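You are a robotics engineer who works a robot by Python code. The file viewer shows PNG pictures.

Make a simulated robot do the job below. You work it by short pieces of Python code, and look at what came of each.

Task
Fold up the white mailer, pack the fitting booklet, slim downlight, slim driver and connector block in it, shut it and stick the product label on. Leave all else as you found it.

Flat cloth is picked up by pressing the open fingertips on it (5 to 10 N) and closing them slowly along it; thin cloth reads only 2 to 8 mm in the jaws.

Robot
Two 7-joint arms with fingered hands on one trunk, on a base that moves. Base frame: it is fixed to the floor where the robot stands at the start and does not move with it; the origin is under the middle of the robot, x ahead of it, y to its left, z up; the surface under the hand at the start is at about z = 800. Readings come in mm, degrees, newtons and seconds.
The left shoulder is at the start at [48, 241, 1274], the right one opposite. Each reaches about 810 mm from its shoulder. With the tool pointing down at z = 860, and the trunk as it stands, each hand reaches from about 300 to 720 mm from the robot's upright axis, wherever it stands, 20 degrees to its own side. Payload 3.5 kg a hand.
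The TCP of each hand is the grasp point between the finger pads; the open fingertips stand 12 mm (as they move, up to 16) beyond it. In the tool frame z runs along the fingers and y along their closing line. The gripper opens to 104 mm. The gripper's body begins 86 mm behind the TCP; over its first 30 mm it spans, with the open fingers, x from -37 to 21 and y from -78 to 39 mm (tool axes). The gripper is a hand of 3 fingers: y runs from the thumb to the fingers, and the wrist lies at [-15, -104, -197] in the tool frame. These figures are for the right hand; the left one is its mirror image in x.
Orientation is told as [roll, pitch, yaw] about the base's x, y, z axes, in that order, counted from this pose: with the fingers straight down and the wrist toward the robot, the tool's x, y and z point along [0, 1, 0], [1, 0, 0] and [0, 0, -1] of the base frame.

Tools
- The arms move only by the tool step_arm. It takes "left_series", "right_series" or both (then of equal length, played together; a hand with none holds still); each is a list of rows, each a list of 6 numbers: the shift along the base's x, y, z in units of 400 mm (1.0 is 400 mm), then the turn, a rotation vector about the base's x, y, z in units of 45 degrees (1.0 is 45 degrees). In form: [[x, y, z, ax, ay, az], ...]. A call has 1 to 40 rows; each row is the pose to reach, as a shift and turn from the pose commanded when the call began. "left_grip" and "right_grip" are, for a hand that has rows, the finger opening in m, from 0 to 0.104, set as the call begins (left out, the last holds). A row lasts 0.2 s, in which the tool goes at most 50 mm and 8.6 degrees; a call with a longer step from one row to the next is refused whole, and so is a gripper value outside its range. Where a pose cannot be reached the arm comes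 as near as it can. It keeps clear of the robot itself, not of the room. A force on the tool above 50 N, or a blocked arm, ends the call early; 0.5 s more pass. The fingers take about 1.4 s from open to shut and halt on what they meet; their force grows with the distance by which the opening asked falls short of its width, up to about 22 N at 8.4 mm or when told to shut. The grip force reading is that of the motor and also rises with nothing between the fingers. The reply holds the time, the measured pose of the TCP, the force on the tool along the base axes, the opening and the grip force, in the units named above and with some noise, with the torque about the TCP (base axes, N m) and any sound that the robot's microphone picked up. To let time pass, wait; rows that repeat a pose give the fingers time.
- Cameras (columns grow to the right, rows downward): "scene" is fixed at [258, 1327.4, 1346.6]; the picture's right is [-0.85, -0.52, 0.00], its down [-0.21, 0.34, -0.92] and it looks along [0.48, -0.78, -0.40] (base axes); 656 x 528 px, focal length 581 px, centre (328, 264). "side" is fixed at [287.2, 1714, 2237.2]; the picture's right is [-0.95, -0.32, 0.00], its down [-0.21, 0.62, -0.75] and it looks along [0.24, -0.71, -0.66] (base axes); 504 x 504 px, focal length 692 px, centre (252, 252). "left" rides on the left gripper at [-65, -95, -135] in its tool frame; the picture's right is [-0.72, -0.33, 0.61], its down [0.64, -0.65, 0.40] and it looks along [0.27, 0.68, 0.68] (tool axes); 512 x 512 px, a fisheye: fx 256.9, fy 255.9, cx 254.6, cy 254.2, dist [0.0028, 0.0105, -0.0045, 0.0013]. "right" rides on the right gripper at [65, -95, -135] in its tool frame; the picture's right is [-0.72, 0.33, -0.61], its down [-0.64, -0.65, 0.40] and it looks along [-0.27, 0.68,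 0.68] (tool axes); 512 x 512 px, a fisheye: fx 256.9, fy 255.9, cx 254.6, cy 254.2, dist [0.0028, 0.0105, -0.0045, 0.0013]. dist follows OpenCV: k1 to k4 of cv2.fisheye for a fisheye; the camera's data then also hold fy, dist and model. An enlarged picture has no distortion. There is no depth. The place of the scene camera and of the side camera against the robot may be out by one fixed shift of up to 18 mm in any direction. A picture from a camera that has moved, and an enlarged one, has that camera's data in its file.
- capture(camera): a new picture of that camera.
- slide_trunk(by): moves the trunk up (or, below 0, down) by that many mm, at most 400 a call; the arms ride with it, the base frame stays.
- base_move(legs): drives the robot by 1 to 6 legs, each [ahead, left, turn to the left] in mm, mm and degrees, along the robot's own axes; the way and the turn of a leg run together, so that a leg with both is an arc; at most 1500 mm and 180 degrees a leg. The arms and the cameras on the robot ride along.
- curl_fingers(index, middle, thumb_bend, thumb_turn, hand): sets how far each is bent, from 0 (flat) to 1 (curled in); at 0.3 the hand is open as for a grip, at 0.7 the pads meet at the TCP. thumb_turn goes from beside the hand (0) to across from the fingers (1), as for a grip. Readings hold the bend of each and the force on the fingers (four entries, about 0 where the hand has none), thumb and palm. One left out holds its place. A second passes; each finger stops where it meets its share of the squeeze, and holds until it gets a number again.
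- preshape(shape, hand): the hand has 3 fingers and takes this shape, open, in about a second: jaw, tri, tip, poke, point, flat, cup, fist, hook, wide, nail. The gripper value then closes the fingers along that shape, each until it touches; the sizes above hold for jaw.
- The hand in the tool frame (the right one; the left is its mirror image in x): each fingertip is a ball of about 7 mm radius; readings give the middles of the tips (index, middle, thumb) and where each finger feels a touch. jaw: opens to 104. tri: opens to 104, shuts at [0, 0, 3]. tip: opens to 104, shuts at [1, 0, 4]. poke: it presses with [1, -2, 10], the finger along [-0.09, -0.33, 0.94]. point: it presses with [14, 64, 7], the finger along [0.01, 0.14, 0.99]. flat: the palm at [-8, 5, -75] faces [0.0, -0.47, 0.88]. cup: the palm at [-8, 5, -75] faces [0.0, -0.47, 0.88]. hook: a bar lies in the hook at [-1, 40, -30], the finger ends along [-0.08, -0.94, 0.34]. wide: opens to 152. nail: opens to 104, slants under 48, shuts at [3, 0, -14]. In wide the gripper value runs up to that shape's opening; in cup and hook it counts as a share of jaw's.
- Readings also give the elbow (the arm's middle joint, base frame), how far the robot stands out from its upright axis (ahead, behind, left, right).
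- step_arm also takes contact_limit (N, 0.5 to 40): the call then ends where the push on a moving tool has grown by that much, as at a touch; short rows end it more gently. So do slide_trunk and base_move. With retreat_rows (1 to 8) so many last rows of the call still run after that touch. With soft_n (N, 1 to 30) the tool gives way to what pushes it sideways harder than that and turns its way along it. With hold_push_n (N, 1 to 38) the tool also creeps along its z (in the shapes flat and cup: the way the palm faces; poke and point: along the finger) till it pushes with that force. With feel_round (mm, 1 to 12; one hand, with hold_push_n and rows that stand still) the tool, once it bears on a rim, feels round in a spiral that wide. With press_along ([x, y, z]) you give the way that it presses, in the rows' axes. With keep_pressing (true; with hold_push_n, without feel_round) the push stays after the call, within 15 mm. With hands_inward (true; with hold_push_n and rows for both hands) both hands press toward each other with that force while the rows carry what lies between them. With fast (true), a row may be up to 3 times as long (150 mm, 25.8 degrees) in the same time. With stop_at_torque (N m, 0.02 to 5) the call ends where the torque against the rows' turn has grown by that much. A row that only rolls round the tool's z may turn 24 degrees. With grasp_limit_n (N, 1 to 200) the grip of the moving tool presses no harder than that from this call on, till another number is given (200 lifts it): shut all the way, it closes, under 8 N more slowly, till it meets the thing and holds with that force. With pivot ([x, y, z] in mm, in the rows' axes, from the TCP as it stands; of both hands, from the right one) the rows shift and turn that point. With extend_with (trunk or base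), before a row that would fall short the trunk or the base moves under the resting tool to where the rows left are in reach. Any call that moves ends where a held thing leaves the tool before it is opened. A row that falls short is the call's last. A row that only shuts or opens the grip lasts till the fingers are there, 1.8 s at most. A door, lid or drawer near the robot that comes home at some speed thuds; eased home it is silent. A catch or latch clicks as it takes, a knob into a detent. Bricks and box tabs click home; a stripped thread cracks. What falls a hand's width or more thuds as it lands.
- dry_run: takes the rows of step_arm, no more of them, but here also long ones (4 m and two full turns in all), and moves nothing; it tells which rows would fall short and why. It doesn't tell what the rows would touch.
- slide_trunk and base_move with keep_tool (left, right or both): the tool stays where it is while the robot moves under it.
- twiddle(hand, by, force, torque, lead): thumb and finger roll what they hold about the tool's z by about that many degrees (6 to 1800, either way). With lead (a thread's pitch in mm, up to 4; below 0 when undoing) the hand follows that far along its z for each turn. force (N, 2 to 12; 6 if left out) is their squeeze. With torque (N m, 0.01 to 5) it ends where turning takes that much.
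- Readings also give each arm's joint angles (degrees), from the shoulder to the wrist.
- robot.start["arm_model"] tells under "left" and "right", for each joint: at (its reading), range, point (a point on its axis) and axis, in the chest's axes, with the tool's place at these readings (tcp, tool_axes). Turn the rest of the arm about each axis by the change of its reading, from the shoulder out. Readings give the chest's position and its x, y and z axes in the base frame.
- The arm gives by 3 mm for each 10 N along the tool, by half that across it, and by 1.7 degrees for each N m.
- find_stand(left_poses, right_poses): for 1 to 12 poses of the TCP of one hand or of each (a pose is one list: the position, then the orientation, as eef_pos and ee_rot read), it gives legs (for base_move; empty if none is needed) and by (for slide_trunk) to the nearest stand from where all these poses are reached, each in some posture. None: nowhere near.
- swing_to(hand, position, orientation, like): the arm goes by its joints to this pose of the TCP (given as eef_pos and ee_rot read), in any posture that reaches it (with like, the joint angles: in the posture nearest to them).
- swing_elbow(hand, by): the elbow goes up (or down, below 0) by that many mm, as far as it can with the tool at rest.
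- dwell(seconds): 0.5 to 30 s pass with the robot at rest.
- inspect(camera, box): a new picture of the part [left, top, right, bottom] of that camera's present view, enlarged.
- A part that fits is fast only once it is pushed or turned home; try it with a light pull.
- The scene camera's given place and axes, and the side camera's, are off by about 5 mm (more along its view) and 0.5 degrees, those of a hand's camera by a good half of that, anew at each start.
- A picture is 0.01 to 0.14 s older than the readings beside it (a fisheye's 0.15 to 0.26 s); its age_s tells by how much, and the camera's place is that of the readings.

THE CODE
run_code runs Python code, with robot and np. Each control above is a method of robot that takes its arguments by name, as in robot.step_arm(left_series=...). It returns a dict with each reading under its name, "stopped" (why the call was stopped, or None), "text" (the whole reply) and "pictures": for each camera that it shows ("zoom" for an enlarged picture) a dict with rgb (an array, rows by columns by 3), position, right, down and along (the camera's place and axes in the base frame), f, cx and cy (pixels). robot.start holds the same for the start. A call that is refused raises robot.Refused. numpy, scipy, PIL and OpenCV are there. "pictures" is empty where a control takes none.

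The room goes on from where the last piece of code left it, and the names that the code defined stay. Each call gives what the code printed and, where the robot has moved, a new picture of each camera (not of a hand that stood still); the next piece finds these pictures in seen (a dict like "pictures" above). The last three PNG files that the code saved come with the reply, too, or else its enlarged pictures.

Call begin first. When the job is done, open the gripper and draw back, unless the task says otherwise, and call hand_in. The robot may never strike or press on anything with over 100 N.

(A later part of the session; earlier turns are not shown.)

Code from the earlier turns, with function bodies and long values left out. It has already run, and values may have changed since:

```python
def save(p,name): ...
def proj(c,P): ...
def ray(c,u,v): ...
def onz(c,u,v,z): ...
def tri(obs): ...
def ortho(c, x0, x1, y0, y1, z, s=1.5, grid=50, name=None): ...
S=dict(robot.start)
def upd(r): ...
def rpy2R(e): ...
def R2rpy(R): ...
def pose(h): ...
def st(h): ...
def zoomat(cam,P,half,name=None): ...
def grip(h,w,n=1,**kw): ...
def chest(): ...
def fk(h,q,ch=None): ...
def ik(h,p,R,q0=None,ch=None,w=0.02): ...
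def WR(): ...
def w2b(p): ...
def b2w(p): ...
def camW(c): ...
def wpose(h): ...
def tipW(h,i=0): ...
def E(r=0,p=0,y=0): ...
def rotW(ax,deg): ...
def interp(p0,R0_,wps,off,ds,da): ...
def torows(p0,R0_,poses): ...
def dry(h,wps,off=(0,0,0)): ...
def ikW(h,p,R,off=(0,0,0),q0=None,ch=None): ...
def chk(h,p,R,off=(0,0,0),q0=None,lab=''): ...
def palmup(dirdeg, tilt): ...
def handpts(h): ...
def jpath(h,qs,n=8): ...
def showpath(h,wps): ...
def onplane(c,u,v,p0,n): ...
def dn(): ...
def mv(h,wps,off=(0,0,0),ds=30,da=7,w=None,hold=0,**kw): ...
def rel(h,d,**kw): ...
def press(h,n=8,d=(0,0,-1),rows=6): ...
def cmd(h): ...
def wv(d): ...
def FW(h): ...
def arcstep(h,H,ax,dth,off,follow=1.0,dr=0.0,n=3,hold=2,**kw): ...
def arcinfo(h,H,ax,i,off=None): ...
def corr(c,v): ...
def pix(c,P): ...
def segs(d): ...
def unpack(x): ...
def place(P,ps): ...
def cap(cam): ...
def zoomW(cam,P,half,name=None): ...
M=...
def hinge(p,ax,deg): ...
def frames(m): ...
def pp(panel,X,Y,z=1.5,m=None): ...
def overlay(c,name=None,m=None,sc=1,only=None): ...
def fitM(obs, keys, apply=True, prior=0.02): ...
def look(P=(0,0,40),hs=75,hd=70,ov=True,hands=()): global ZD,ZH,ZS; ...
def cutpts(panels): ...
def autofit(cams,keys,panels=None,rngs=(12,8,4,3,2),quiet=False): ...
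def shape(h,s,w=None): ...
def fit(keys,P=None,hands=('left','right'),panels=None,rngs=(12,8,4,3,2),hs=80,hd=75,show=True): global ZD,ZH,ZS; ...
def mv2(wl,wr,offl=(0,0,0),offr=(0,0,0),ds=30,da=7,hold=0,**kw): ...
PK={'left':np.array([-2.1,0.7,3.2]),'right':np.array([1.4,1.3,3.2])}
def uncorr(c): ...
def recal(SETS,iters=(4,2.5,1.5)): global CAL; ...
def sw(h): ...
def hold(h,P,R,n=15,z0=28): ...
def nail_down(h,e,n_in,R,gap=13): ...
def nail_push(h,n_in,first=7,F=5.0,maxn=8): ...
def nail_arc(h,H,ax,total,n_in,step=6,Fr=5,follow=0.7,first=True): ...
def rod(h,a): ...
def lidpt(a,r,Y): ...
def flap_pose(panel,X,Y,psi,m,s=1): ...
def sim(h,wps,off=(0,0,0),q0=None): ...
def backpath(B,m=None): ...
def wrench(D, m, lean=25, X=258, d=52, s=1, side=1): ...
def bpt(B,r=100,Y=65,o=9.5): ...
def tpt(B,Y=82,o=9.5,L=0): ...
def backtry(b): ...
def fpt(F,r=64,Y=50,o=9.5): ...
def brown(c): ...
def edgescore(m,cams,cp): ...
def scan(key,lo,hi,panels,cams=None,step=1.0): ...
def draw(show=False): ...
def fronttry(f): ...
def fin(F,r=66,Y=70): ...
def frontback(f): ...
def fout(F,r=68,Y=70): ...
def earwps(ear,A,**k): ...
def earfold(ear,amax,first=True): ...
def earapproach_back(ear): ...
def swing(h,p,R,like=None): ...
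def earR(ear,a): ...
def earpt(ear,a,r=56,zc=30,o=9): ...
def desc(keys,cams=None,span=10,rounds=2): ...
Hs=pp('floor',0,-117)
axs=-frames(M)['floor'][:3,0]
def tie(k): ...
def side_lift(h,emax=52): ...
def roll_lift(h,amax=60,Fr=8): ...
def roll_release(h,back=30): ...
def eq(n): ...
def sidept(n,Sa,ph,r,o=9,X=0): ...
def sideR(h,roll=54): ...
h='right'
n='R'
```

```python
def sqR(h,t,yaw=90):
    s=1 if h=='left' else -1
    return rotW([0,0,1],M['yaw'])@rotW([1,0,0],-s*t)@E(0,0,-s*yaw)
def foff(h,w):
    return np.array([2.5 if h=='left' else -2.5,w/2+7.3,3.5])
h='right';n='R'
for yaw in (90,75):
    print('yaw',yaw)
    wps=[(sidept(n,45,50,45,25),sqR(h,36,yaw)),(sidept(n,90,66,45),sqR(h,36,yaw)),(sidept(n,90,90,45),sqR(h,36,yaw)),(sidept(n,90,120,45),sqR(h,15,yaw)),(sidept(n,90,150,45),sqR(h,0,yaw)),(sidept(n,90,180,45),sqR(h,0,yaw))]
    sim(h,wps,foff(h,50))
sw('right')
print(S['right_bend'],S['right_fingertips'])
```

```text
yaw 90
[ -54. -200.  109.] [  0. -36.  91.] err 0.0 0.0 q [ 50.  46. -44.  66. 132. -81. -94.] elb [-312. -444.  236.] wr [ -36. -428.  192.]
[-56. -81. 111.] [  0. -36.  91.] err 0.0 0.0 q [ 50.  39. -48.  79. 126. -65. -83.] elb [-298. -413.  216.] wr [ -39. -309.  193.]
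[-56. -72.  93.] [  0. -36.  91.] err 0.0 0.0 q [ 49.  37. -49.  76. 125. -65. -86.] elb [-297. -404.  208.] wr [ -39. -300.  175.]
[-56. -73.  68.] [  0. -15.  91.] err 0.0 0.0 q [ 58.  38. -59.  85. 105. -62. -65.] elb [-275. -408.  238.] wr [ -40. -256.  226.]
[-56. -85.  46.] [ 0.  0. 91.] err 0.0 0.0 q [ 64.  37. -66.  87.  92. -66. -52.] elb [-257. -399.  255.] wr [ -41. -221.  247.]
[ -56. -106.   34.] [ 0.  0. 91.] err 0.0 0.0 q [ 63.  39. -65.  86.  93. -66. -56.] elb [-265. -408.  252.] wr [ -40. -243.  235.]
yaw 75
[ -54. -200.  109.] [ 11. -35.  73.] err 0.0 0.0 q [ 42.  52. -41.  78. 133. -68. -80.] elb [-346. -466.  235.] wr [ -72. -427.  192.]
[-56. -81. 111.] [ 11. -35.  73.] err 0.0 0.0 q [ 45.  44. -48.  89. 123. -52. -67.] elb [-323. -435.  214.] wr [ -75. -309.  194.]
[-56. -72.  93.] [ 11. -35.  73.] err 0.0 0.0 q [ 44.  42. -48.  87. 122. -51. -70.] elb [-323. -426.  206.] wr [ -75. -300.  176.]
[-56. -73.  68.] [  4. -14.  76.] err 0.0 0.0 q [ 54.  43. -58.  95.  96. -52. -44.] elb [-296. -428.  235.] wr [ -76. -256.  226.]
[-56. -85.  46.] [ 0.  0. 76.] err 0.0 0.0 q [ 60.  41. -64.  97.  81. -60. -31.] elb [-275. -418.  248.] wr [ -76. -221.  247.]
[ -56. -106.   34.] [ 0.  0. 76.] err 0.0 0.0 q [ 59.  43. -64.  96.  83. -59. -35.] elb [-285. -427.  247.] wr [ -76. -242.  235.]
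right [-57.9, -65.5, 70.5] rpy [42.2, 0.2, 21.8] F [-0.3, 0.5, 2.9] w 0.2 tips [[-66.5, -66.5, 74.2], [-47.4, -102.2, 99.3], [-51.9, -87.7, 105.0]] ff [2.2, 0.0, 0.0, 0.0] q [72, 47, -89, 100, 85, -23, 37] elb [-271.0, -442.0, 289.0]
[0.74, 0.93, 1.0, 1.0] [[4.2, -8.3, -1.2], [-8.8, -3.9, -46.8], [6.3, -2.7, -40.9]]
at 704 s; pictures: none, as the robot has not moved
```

```python
h='right';n='R'
R=sideR(h,42)
mv(h,[(sidept(n,90,100,55),R),(sidept(n,90,85,55),R),(sidept(n,90,70,54),R)],off=PK[h],ds=8); sw(h)
mv(h,[(sidept(n,88,56,50),R),(sidept(n,75,54,48),R),(sidept(n,60,54,46),R)],off=PK[h],ds=8); sw(h)
mv(h,[(sidept(n,48,52,46),R),(sidept(n,40,50,46,20),R)],off=PK[h],ds=8); sw(h)
rel(h,[0,-15,30])
M.update(SR=55,aR=30,bR=30)
fit([],P=(-55,-100,60),hs=60,hd=60)
for k in range(2):
    scan('SR',35,80,['SR']); 
scan('bR',0,70,['bR']); eq('R'); scan('bR',0,70,['bR']); eq('R'); draw(True); print(M)
```

```text
right [-57.1, -74.7, 112.3] rpy [42.1, 0.0, 21.7] F [-0.1, 0.3, 0.1] w 0.2 tips [[-65.3, -74.3, 115.1], [-46.7, -111.4, 141.1], [-51.2, -96.8, 146.9]] ff [0.4, 0.0, 0.0, 0.0] q [75, 50, -87, 104, 86, -27, 39] elb [-278.0, -451.0, 306.0]
right [-56.0, -152.2, 121.8] rpy [42.0, -0.1, 21.7] F [-0.0, 0.2, -0.5] w 0.2 tips [[-57.0, -148.6, 121.1], [-45.7, -188.8, 150.7], [-50.2, -174.3, 156.4]] ff [0.0, 0.1, 0.0, 0.0] q [72, 61, -81, 103, 107, -32, 16] elb [-320.0, -488.0, 315.0]
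right [-53.8, -207.9, 105.4] rpy [42.1, 0.0, 22.3] F [-0.2, -0.5, 0.1] w 0.2 tips [[-54.9, -204.3, 104.7], [-43.0, -244.5, 134.2], [-47.7, -230.0, 140.0]] ff [0.1, 0.0, 0.0, 0.0] q [66, 64, -75, 96, 119, -37, -2] elb [-339.0, -501.0, 307.0]
SR 38.0 score 4.8 median 2.8
SR 38.0 score 4.8 median 2.8
bR 57.0 score 6.8 median 1.8
bR 62.0 score 7.4 median 1.7
{'x': np.float64(-57.801574873849646), 'y': np.float64(-4.645749021125915), 'yaw': np.float64(1.223557533016952), 'F': 86.5, 'B': np.float64(82.81780075345205), 'eFL': 92.5, 'eFR': 91.0, 'eBL': 93.5, 'eBR': 88.75, 'SL': 0.0, 'SR': 38.0, 'aL': 0.0, 'aR': 52.75, 'bL': 0.0, 'bR': 52.75, 'L': np.float64(1.260341765579297), 'DL': np.float64(-7.686984449092432), 'DR': 0, 'T': 0}
at 711 s; pictures: scene, right, side, a.png, b.png, c.png
```

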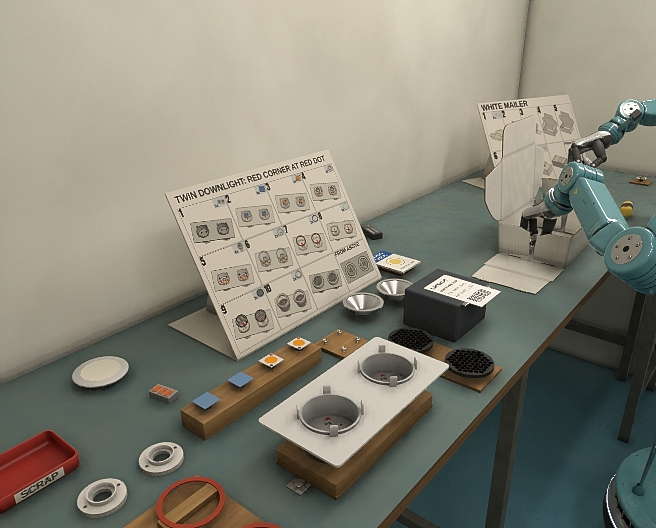

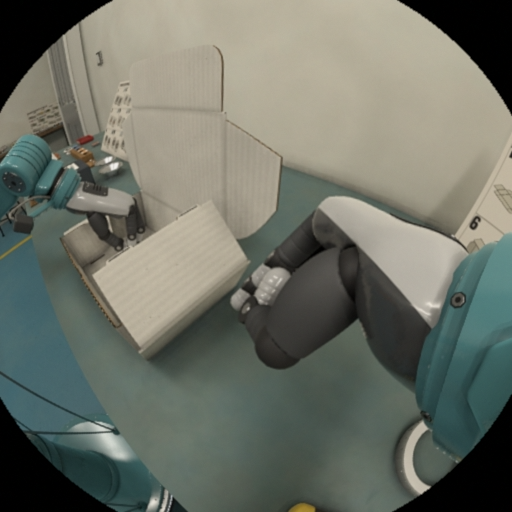

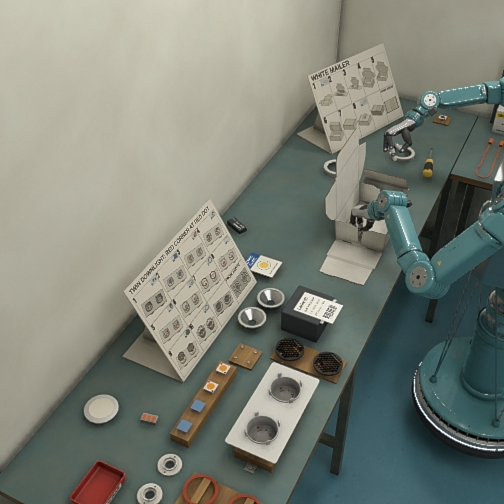

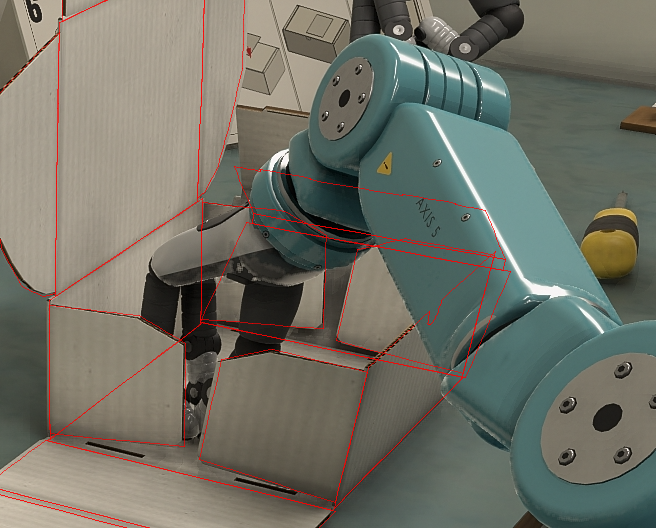

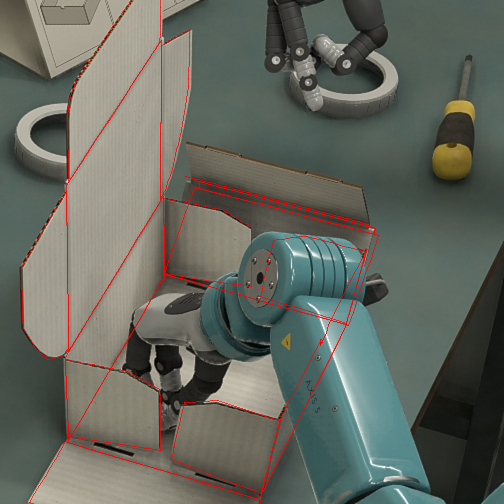

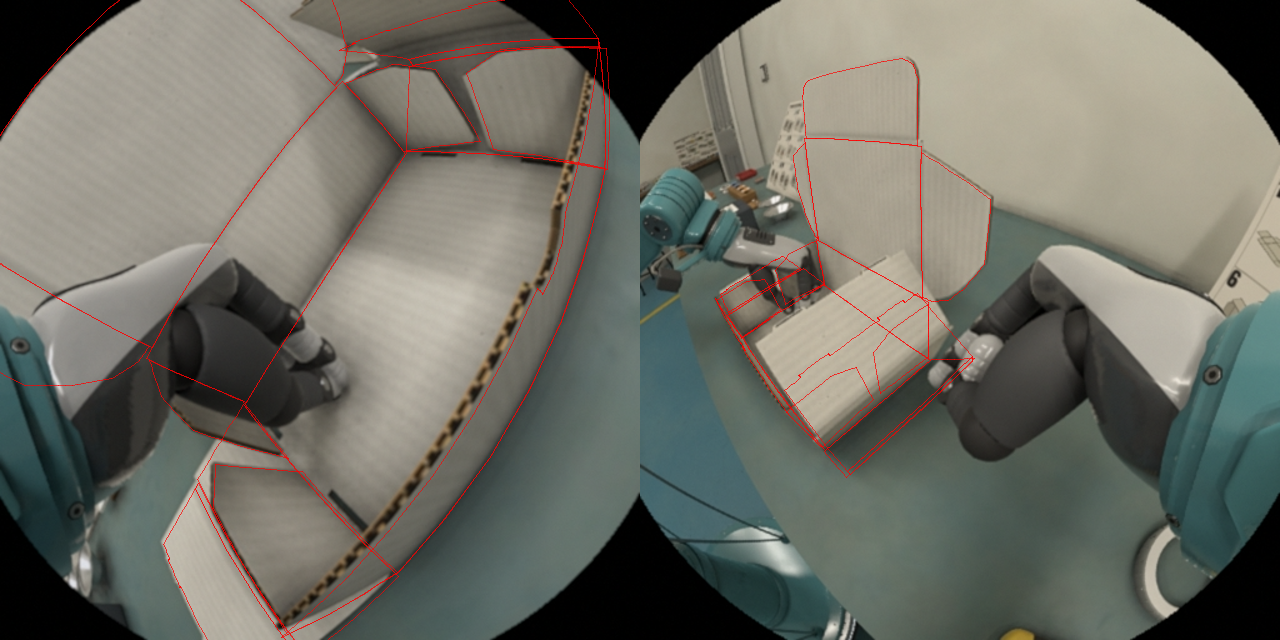

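```python
def scan2(n,Sr=(30,92),pr=(20,130),cams=None,st=2):
    cams=cams or [ZS,ZD]+list(ZH.values()); cp=cutpts(['S'+n,'b'+n]); best=(-1,)
    for a in np.arange(Sr[0],Sr[1]+.1,st):
        for p in np.arange(pr[0],pr[1]+.1,st):
            s=edgescore(dict(M,**{'S'+n:a,'a'+n:p/2,'b'+n:p/2}),cams,cp)
            if s>best[0]: best=(s,a,p)
    print(best); M.update({'S'+n:float(best[1]),'a'+n:best[2]/2,'b'+n:best[2]/2})
scan2('R',(44,80),(40,90)); draw(True)
```

```text
(np.float64(13.005533593899507), np.float64(76.0), np.float64(46.0))
at 711 s; pictures: a.png, b.png, c.png
```

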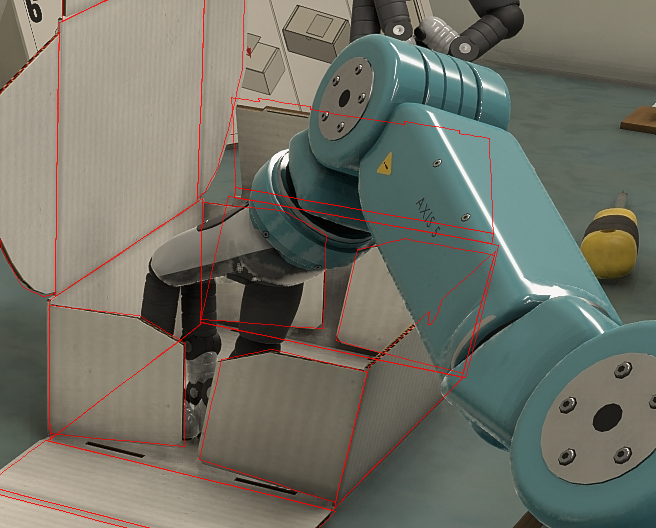

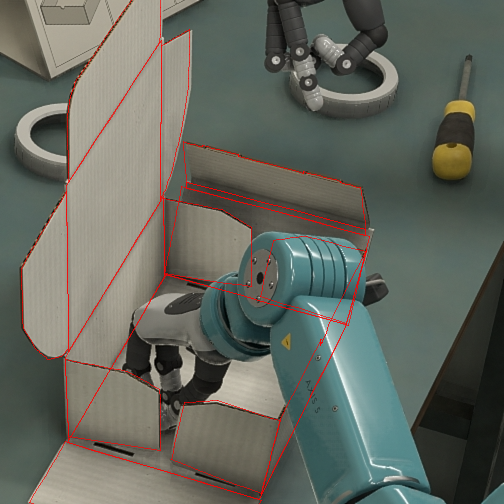

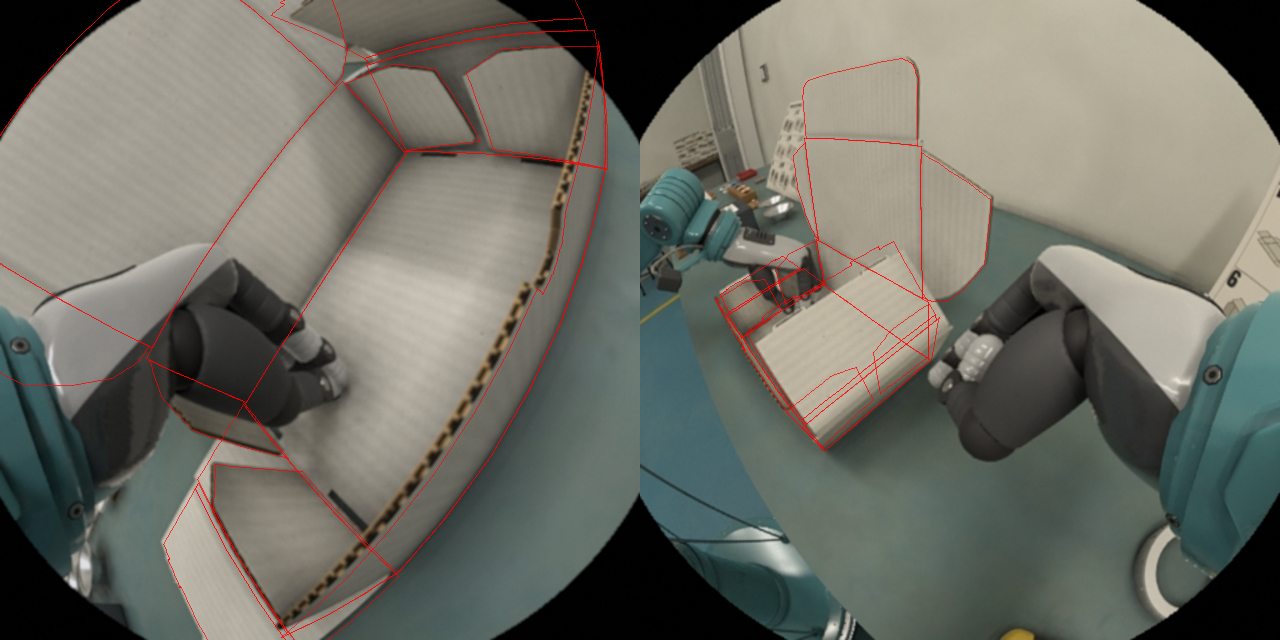

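```python
scan2('R',(60,74),(50,76),cams=[ZS,ZH['right']],st=1)
h='right';n='R'
p,R=cmd(h)
mv(h,[(p+[0,-10,15],R)])
shape(h,'jaw',51)
P=sidept(n,62,58,45,28); print(P)
mv(h,[(P+[0,-5,15],sqR(h,36,86)),(P,sqR(h,36,86))],off=foff(h,51)); sw(h)
print(S['right_fingertips'],S['right_bend'])
fit([],P=(-55,-130,70),hs=60,hd=60)
```

```text
(np.float64(6.8165030602665055), np.float64(74.0), np.float64(52.0))
[ -54.4913723  -159.62971959  129.39859164]
right [-59.2, -188.0, 113.2] rpy [2.9, -35.9, 86.2] F [0.4, -0.0, -0.6] w 50.5 tips [[-63.7, -159.4, 130.0], [-46.0, -160.9, 128.6], [-61.3, -212.7, 91.3]] ff [0.1, 0.0, 0.0, 0.0] q [54, 51, -54, 78, 139, -68, -88] elb [-315.0, -462.0, 257.0]
[[6.3, 32.8, 3.3], [-11.5, 31.7, 3.3], [0.3, -32.9, 3.2]] [0.5, 0.5, 0.51, 1.0]
at 717 s; pictures: scene, right, side, a.png, b.png, c.png
```

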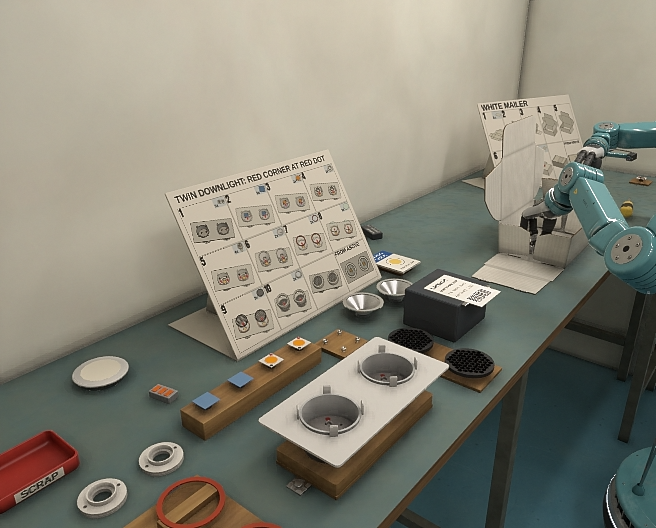

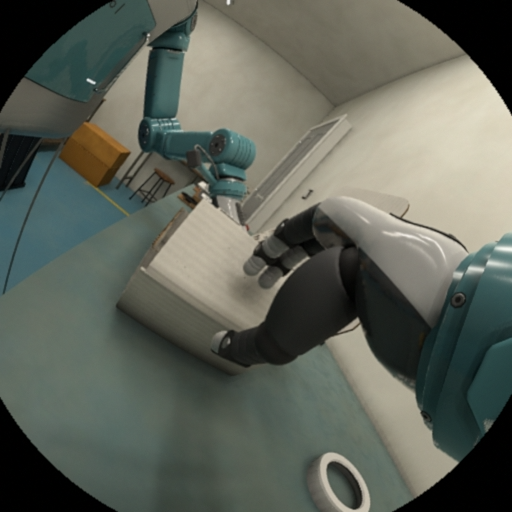

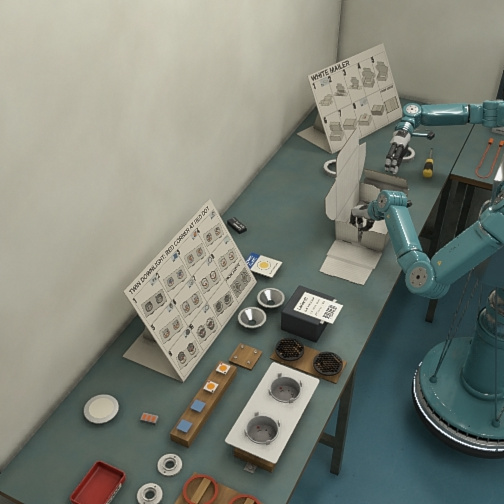

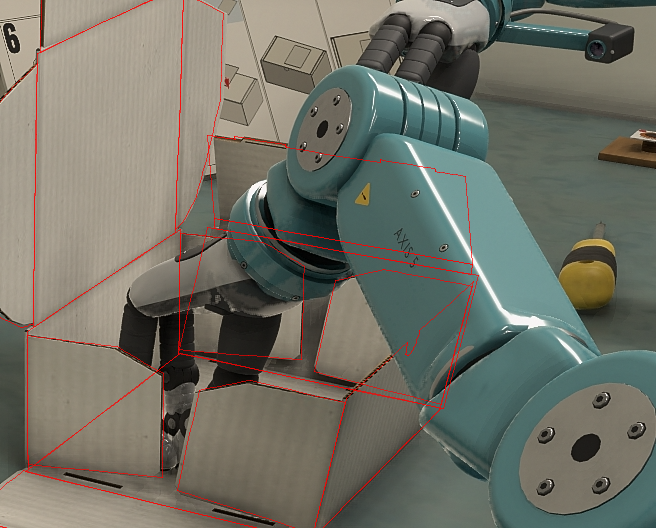

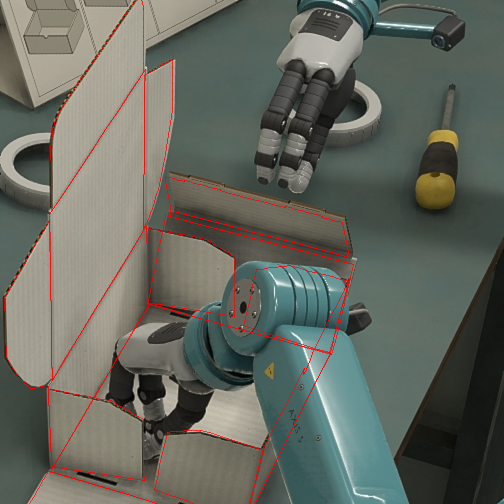

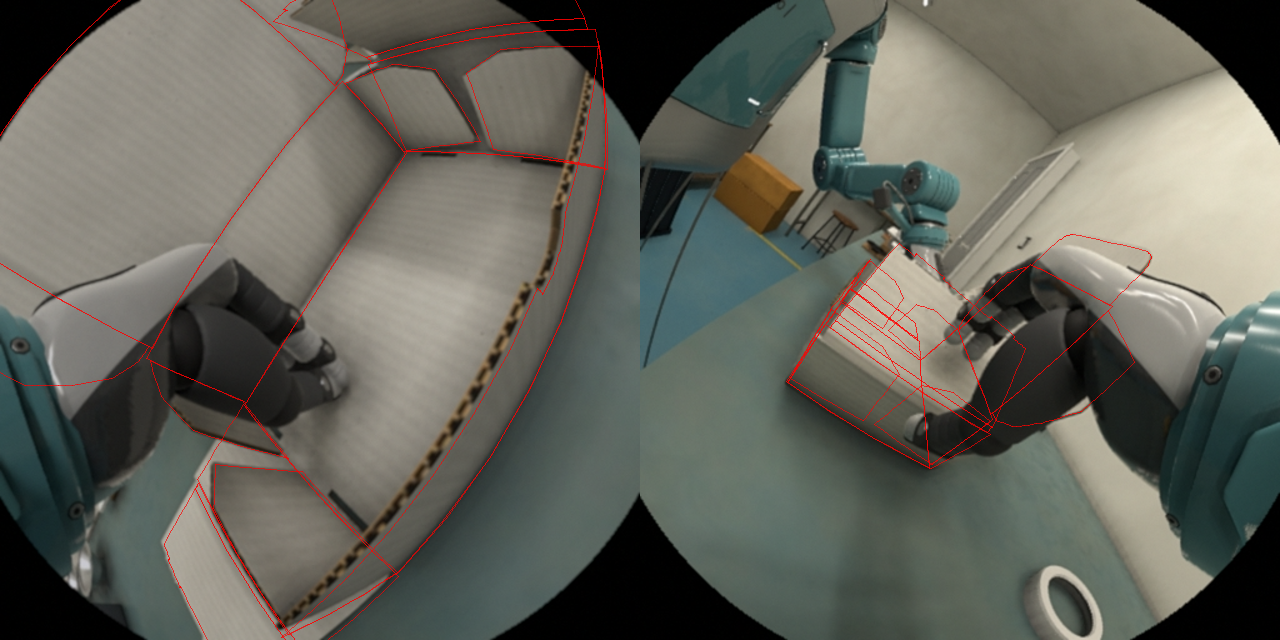

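```python
def blk(P):
    T=frames(M)['floor']; return T[:3,:3].T@(np.asarray(P,float)-T[:3,3])
def sqinfo(h):
    print('  idx',blk(tipW(h,0)).round(1),'mid',blk(tipW(h,1)).round(1),'th',blk(tipW(h,2)).round(1),'F',FW(h).round(1),'w',S[h+'_grip_width'],'ff',[S[h+'_finger forces'][i] for i in(0,1,4,5)])
def sqplan(n,ph,r,zt,yt=125.5,o=8.5,X=0):
    s=1 if n=='L' else -1
    f=blk(sidept(n,90,ph,r,o,X)); t=np.array([X,s*yt,zt]); d=f-t
    return f,np.degrees(np.arctan2(d[2],-s*d[1])),np.linalg.norm(d)-15
for ph,r,zt in[(80,45,60),(92,45,55),(105,45,52),(120,45,50),(135,45,48),(150,45,42),(165,45,36),(180,45,33)]:
    print(ph,sqplan('R',ph,r,zt))
h='right';n='R'
R=sqR(h,36,88)
for a in[(68,60,45),(80,62,45),(88,68,45),(90,80,45),(90,90,45)]:
    mv(h,[(sidept(n,*a,8.5),R)],off=foff(h,51),ds=6,hold=1); sqinfo(h)
M.update(SR=90,aR=45,bR=45)
fit([],P=(-55,-100,60),hs=60,hd=60)
```

```text
80 (array([ 4.91390471e-15, -6.99815412e+01,  1.00164323e+02]), np.float64(35.88351481052081), np.float64(53.52351491152925))
92 (array([-2.42813317e-15, -6.70550584e+01,  9.04396241e+01]), np.float64(31.231627339958116), np.float64(53.35040715801237))
105 (array([-7.39521513e-15, -6.61765792e+01,  7.95204618e+01]), np.float64(24.886845191590734), np.float64(50.396055458663))
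120 (array([ 5.76128540e-15, -6.81496917e+01,  6.71112159e+01]), np.float64(16.61316212390633), np.float64(44.848572014687086))
135 (array([-6.62155391e-16, -7.31645702e+01,  5.56780448e+01]), np.float64(8.346229825640487), np.float64(37.895648020661476))
150 (array([ 9.58991515e-16, -8.08602662e+01,  4.59611806e+01]), np.float64(5.070953717250481), np.float64(29.815140141852062))
165 (array([ 1.54965271e-15, -9.06983818e+01,  3.85817199e+01]), np.float64(4.242653281167174), np.float64(19.897247798312044))
180 (array([ 7.4513978e-15, -1.0200000e+02,  3.4000000e+01]), np.float64(2.436648246810148), np.float64(8.521266972678152))
  idx [ -11.1 -123.1  119.4] mid [   6.6 -124.6  118.4] th [  -7.7 -176.5   80.8] F [ 0.1 -0.4  1.1] w 50.5 ff [0.3, 0.1, 0.0, 0.0]
  idx [ -6.9 -98.4 119.3] mid [ 10.1 -99.8 118.9] th [  -3.8 -151.7   81.1] F [-0.7 -0.3 -0.2] w 50.6 ff [0.1, 0.5, 0.0, 0.1]
  idx [ -7.4 -77.8 111.8] mid [  9.2 -78.3 111.8] th [  -4.2 -131.2   73.6] F [-0.8 -0.1  1.1] w 50.8 ff [0.0, 0.7, 0.0, 0.0]
  idx [ -5.8 -70.1 101.1] mid [ 11.6 -69.9  99.7] th [  -2.4 -125.6   61.8] F [-1.  -3.4  2.9] w 51.7 ff [0.1, 1.1, 3.2, 0.0]
  idx [ -5.3 -69.3  93.4] mid [ 10.3 -69.5  93.5] th [  -1.7 -124.9   54.3] F [-0.6 -6.5  5.3] w 53.0 ff [0.1, 1.5, 7.1, 0.1]
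at 724 s; pictures: scene, right, side, a.png, b.png, c.png
```

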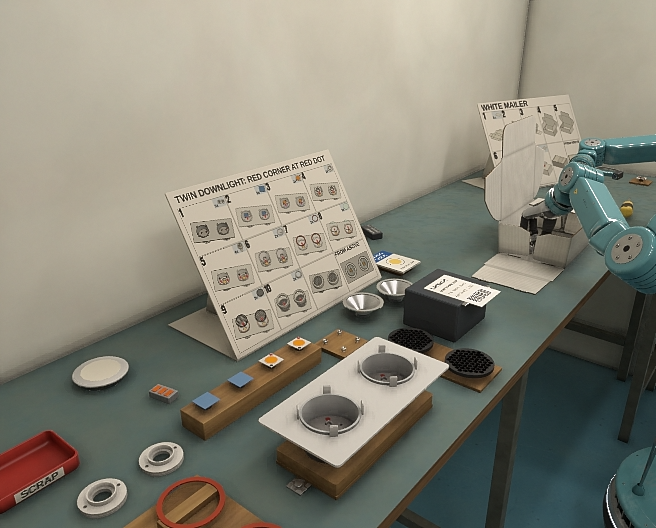

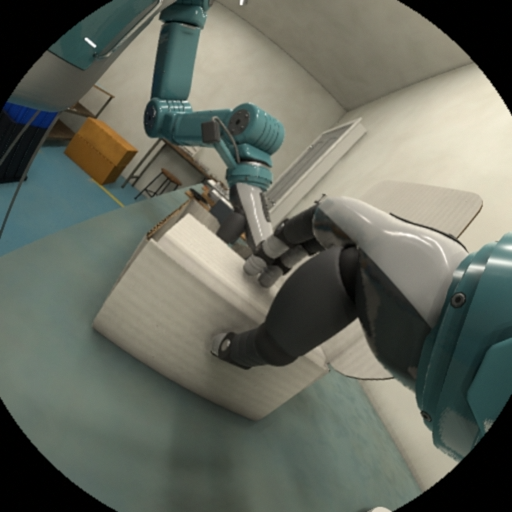

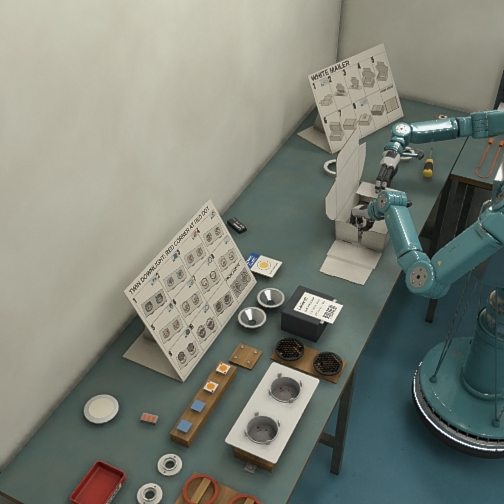

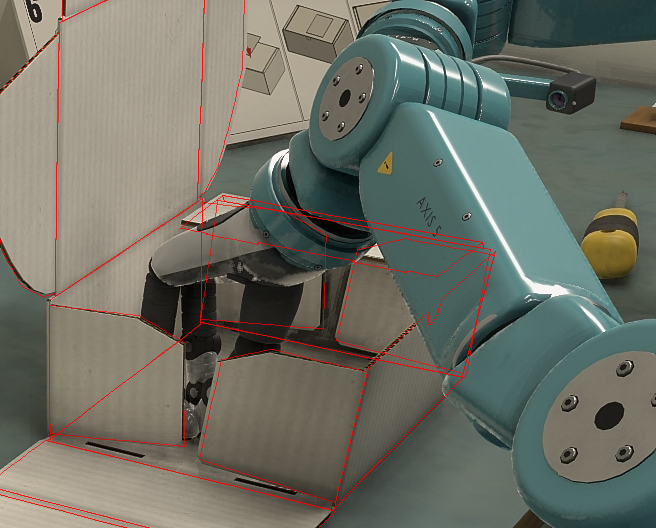

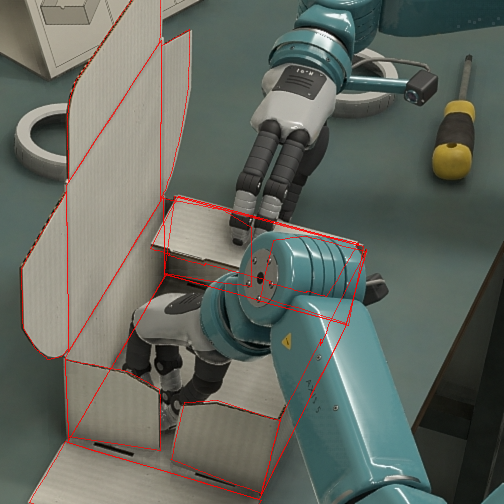

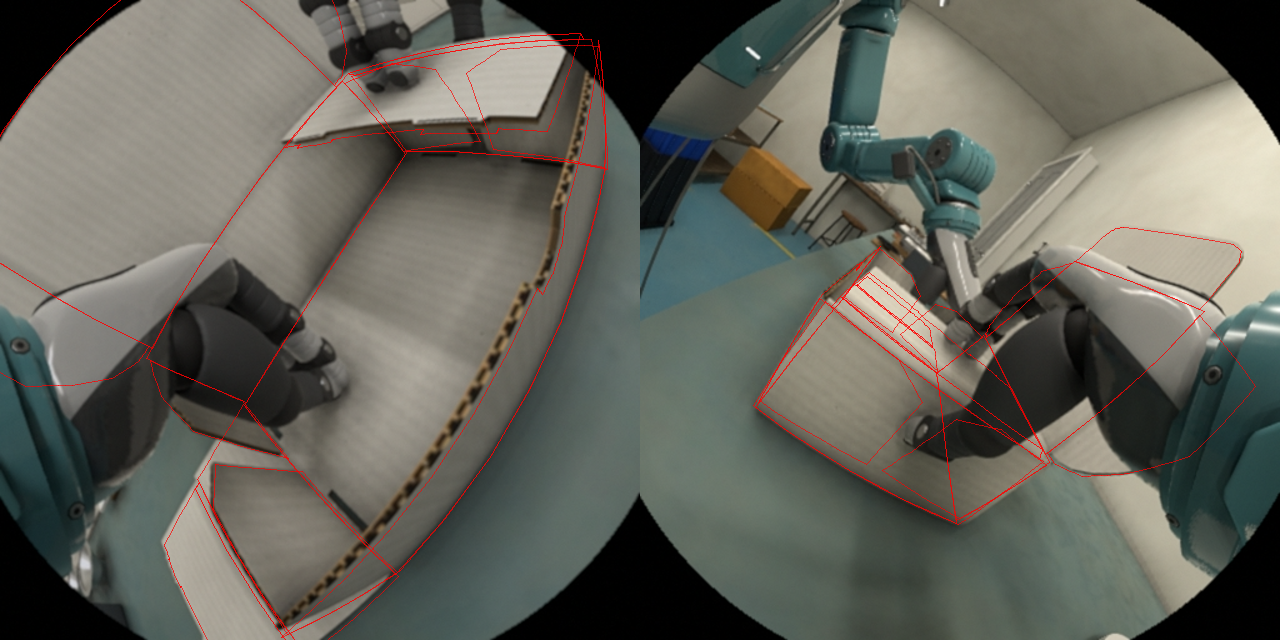

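```python
def sqstep(h,ph,r,zt,yt,yaw=88,o=8.5,X=0,**kw):
    n='L' if h=='left' else 'R'; s=1 if n=='L' else -1
    f,t,w=sqplan(n,ph,r,zt,yt,o,X); R=sqR(h,t,yaw)
    th=pp('floor',X,s*yt,zt)
    r=mv(h,[(th,R)],off=np.array([0,-(w/2+7.5),3.2]),w=max(w,0),ds=4,da=3,hold=2,**kw)
    print(ph,'tilt',round(t,1),'w',round(w,1),end=''); sqinfo(h); return r
h='right';n='R'
yt=127.0
for ph,r,zt in[(105,45,53),(120,45,52),(135,45,50),(148,46,45)]:
    sqstep(h,ph,r,zt,yt)
    fy=FW(h)[1]
    if fy<-3.5: yt+=0.6
M.update(SR=90,aR=74,bR=74)
fit([],P=(-55,-100,50),hs=60,hd=50)
```

```text
105 tilt 23.6 w 51.4  idx [ -2.2 -67.5  79.7] mid [ 14.4 -68.   78.9] th [   2.6 -127.1   53.7] F [-1.  -0.5  1.7] w 50.3 ff [0.0, 1.5, 0.3, 0.0]
120 tilt 14.4 w 45.8  idx [ -2.3 -70.9  68.3] mid [ 14.1 -69.1  68.1] th [   2.4 -126.1   55. ] F [ 0.8 -1.1  3.5] w 42.7 ff [0.4, 1.2, 1.6, 0.1]
135 tilt 6.0 w 39.1  idx [ -2.9 -75.1  58.4] mid [ 13.8 -74.9  58.2] th [   1.5 -125.8   53. ] F [ 0.2 -1.2  2.9] w 38.5 ff [0.5, 1.2, 1.9, 0.0]
148 tilt 1.5 w 32.9  idx [ -1.9 -80.3  47.8] mid [ 14.9 -80.2  49. ] th [   2.4 -125.1   47.7] F [-0.3 -2.   3.8] w 31.5 ff [1.1, 0.4, 2.8, 0.0]
at 731 s; pictures: scene, right, side, a.png, b.png, c.png
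```

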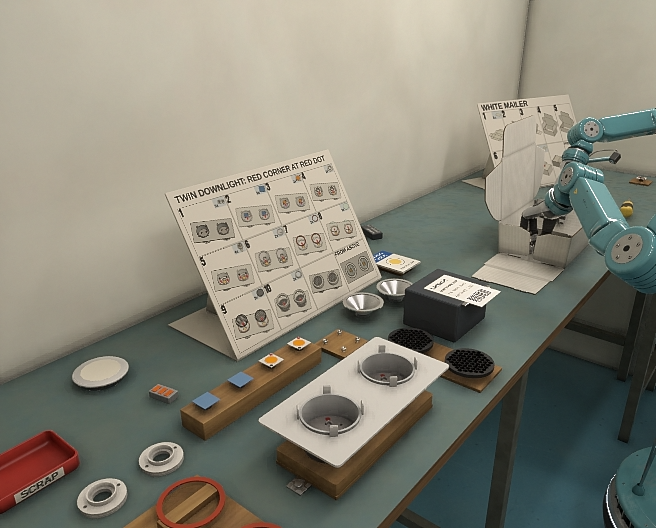

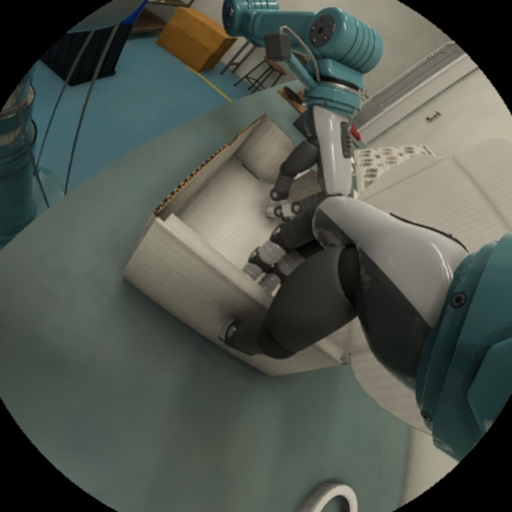

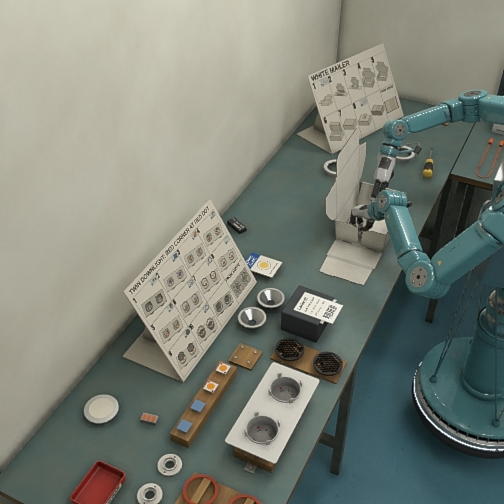

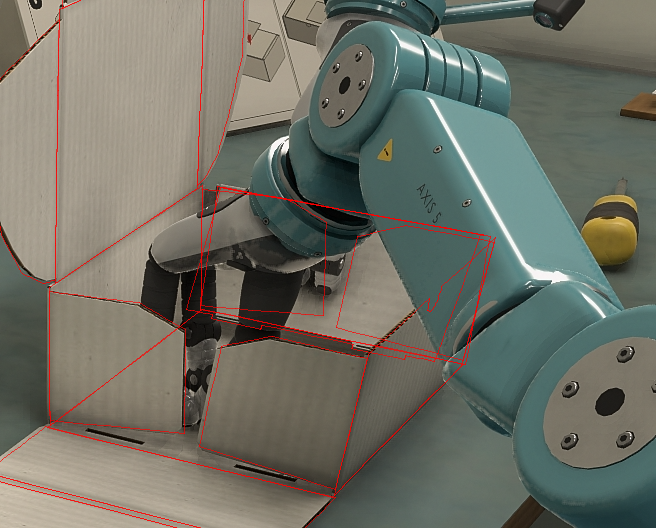

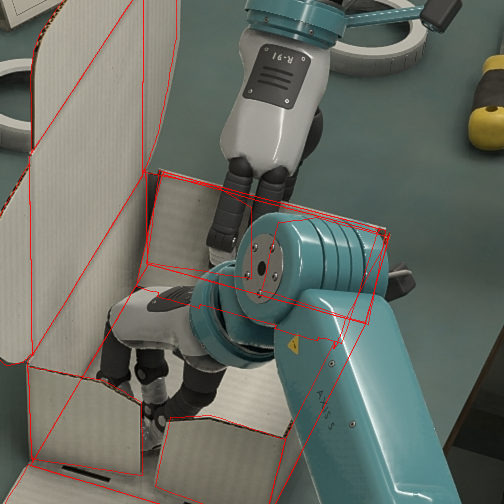

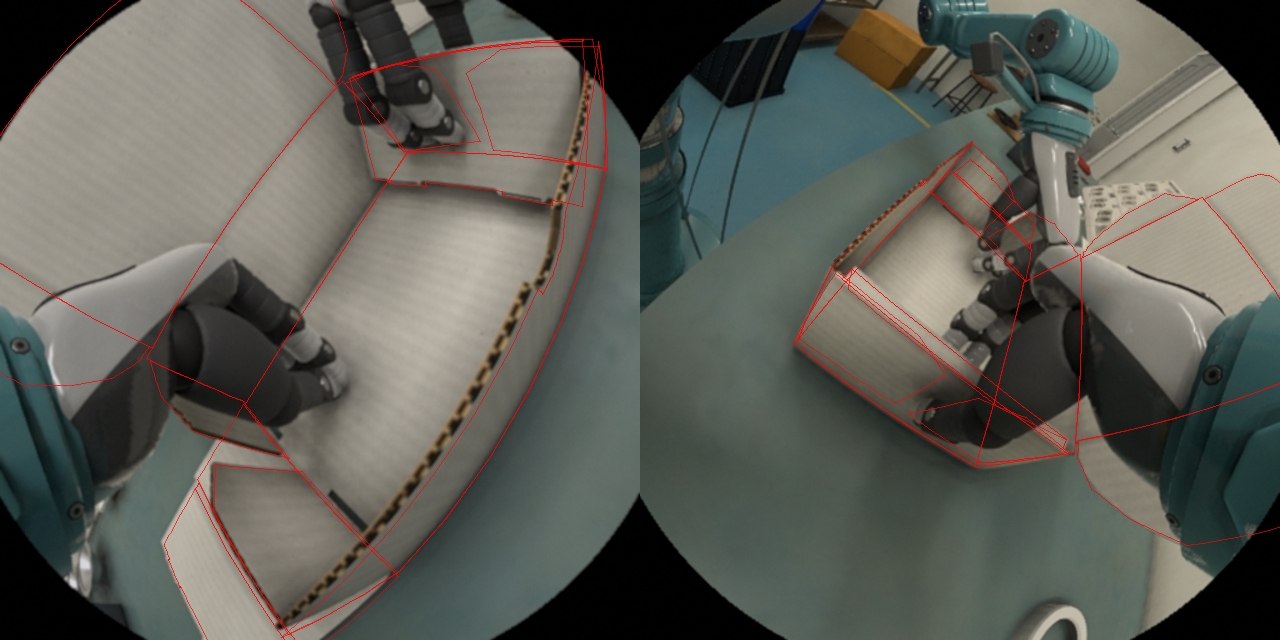

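```python
for ph,r,zt in[(157,47,40),(165,48,35),(172,49,31),(178,50,29)]:
    r_=sqstep(h,ph,r,zt,yt)
M.update(SR=90,aR=88,bR=88)
fit([],P=(-55,-100,40),hs=60,hd=50)
print(r_['text'])
```

```text
157 tilt 0.5 w 27.6  idx [ -1.1 -86.9  40.3] mid [ 14.5 -85.5  41.3] th [   3.1 -126.9   42.2] F [ 0.5 -0.7  1.7] w 27.8 ff [0.8, 0.5, 1.3, 0.1]
165 tilt 1.1 w 22.1  idx [ -2.2 -93.9  37.5] mid [ 14.6 -92.9  37.1] th [   2.9 -125.1   38.5] F [-0.2 -3.4  4.7] w 22.4 ff [1.2, 0.0, 5.1, 0.1]
172 tilt 2.0 w 16.7  idx [ -2.7 -99.6  36.6] mid [ 14.  -99.4  36.1] th [   1.7 -124.9   35.3] F [-0.5 -4.9  3. ] w 17.5 ff [1.3, 0.0, 6.2, 0.1]
178 tilt 0.9 w 11.7  idx [  -2.9 -105.7   32.8] mid [  13.2 -104.1   33.2] th [   1.3 -124.6   32.8] F [-0.  -5.2  4.6] w 14.6 ff [4.8, 0.9, 11.2, 0.1]
time: 736.9
left_eef_pos: [518.5, -17.8, 813.7]
left_ee_rot: [-0.3, -1.0, -29.6]
left_ft_force: [-0.3, 1.4, 20.0]
left_mean force: [-0.5, 1.71, 20.37]
left_still pressing with: 20
left_wrist_torque: [-0.01, 0.04, -0.02]
left_grip_width: 0.0
left_gripper_force: 22.0
left_shape: jaw
left_bend: [0.71, 0.72, 0.73, 1.0]
left_finger forces: [0.0, 0.0, 0.0, 0.1, 0.1, 0.1]
left_fingertips: [[-6.5, -0.1, 2.8], [10.0, 1.6, 2.8], [2.5, -2.1, 1.0]]
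left_joint angles: [37.4, 19.7, -47.5, 103.9, 17.6, -74.9, 30.0]
left_elbow: [283.7, 277.6, 943.9]
right_eef_pos: [488.2, -194.4, 834.8]
right_ee_rot: [-0.3, -1.1, 81.5]
right_ft_force: [-0.7, -5.2, 4.6]
right_mean force: [-0.91, -5.33, 4.49]
right_wrist_torque: [-0.04, 0.03, 0.0]
right_grip_width: 14.6
right_gripper_force: 12.0
right_shape: jaw
right_bend: [0.7, 0.69, 0.65, 1.0]
right_finger forces: [4.8, 0.9, 0.0, 0.0, 11.2, 0.1]
right_fingertips: [[4.9, 8.9, 2.1], [-11.1, 11.1, 1.9], [0.0, -9.8, 1.8]]
right_touch: [[5.2, 4.8, 1.8], [-11.1, 4.5, 2.4], [0.1, -5.2, 1.1]]
right_joint angles: [72.6, 38.8, -81.6, 85.3, 101.4, -54.6, -54.6]
right_elbow: [261.6, -452.6, 1083.3]
right joints allow a turn about the tool's z of: [200.0, -130.0]
trunk travel left (down, up): [-284.0, 470.0]
robot x, y, heading: [11.5, -14.4, -7.1]
stands out: [558.0, 240.0, 391.0, 477.0]
chest position: [62.9, -17.5, 1190.4]
chest axes: [[0.9822, -0.1276, -0.1377], [0.1289, 0.9917, 0.0004], [0.1365, -0.0182, 0.9905]]
at 737 s; pictures: scene, right, side, a.png, b.png, c.png
```

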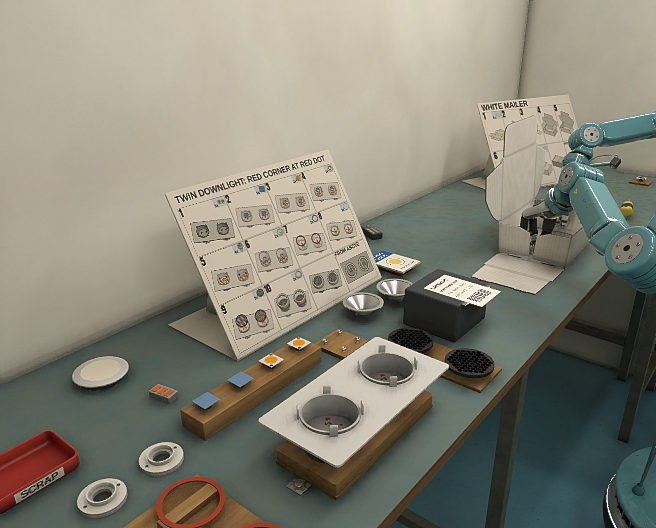

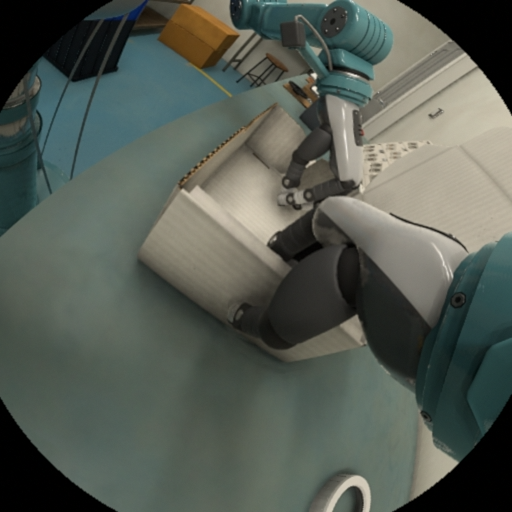

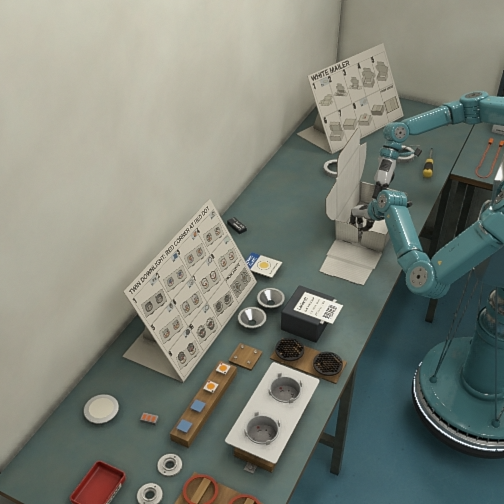

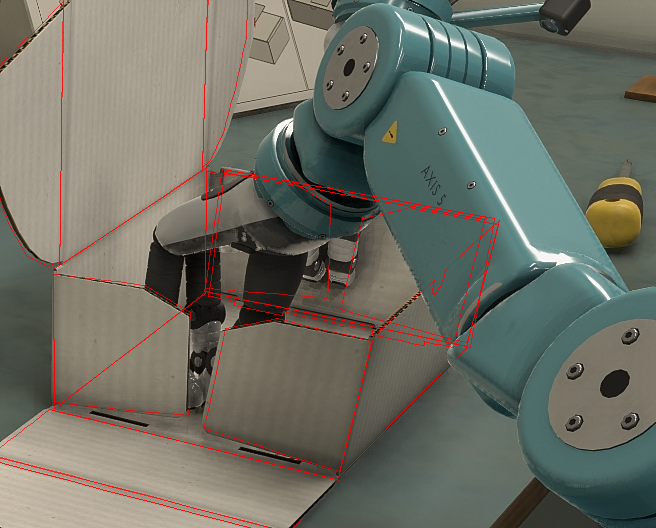

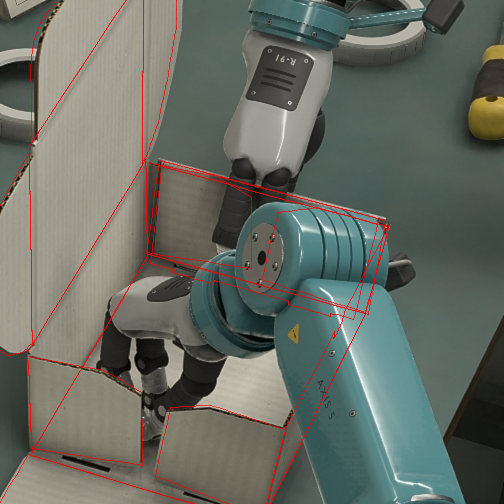

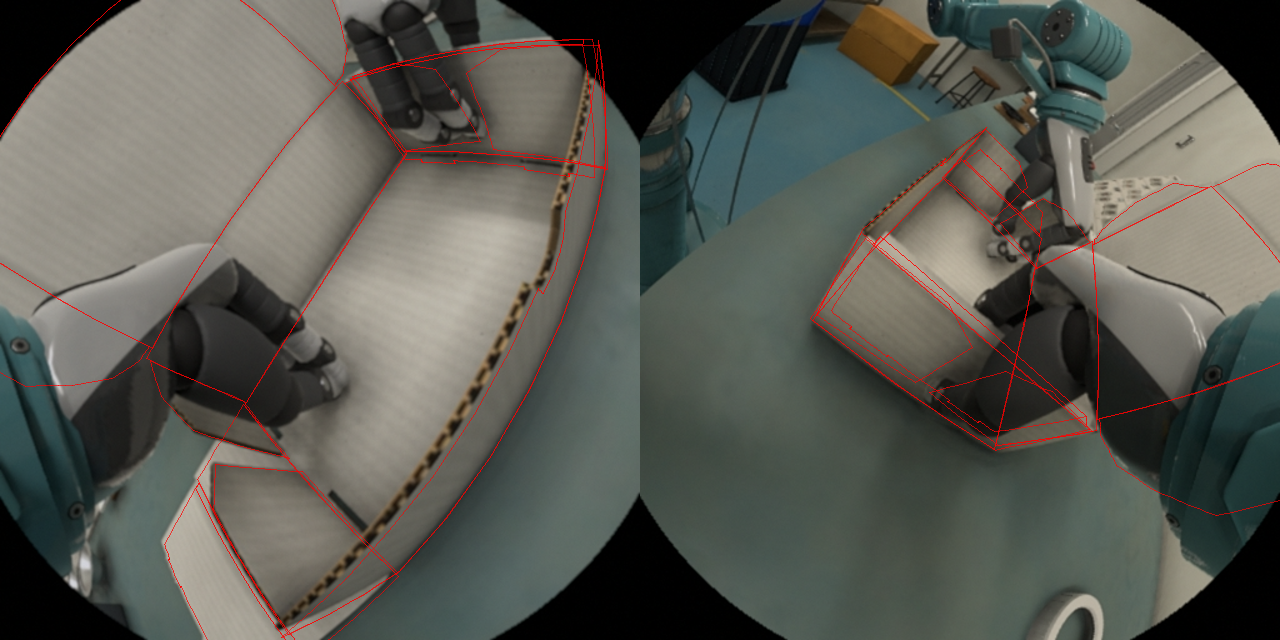

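```python
r_=rel(h,[0,-1.2,0],w=6,hold=4); sqinfo(h)
print([l for l in r_['text'].split('\n') if not l.startswith(('left_','right_','chest','robot','stands','trunk'))])
r_=rel(h,[0,0,0],w=0,hold=4); sqinfo(h)
print([l for l in r_['text'].split('\n') if not l.startswith(('left_','right_','chest','robot','stands','trunk'))])
z=zoomW('left',pp('floor',0,-110,10),70,'a.png')
z=zoomW('scene',pp('floor',0,-110,10),22,'b.png')
```

```text
idx [  -3.4 -106.4   33. ] mid [  12.6 -104.9   33.5] th [   0.7 -124.7   32.2] F [-0.4 -2.6  5.3] w 11.9 ff [7.4, 3.4, 13.8, 0.0]
['time: 738.5', "right joints allow a turn about the tool's z of: [200.0, -130.0]"]
  idx [  -3.3 -106.2   33.1] mid [  12.8 -104.7   33.6] th [   0.9 -124.5   32.3] F [-1.  -2.3  6.3] w 10.0 ff [9.9, 5.8, 18.1, 0.0]
['time: 739.6', "right joints allow a turn about the tool's z of: [200.0, -130.0]"]
at 740 s; pictures: scene, right, side, a.png, b.png
```

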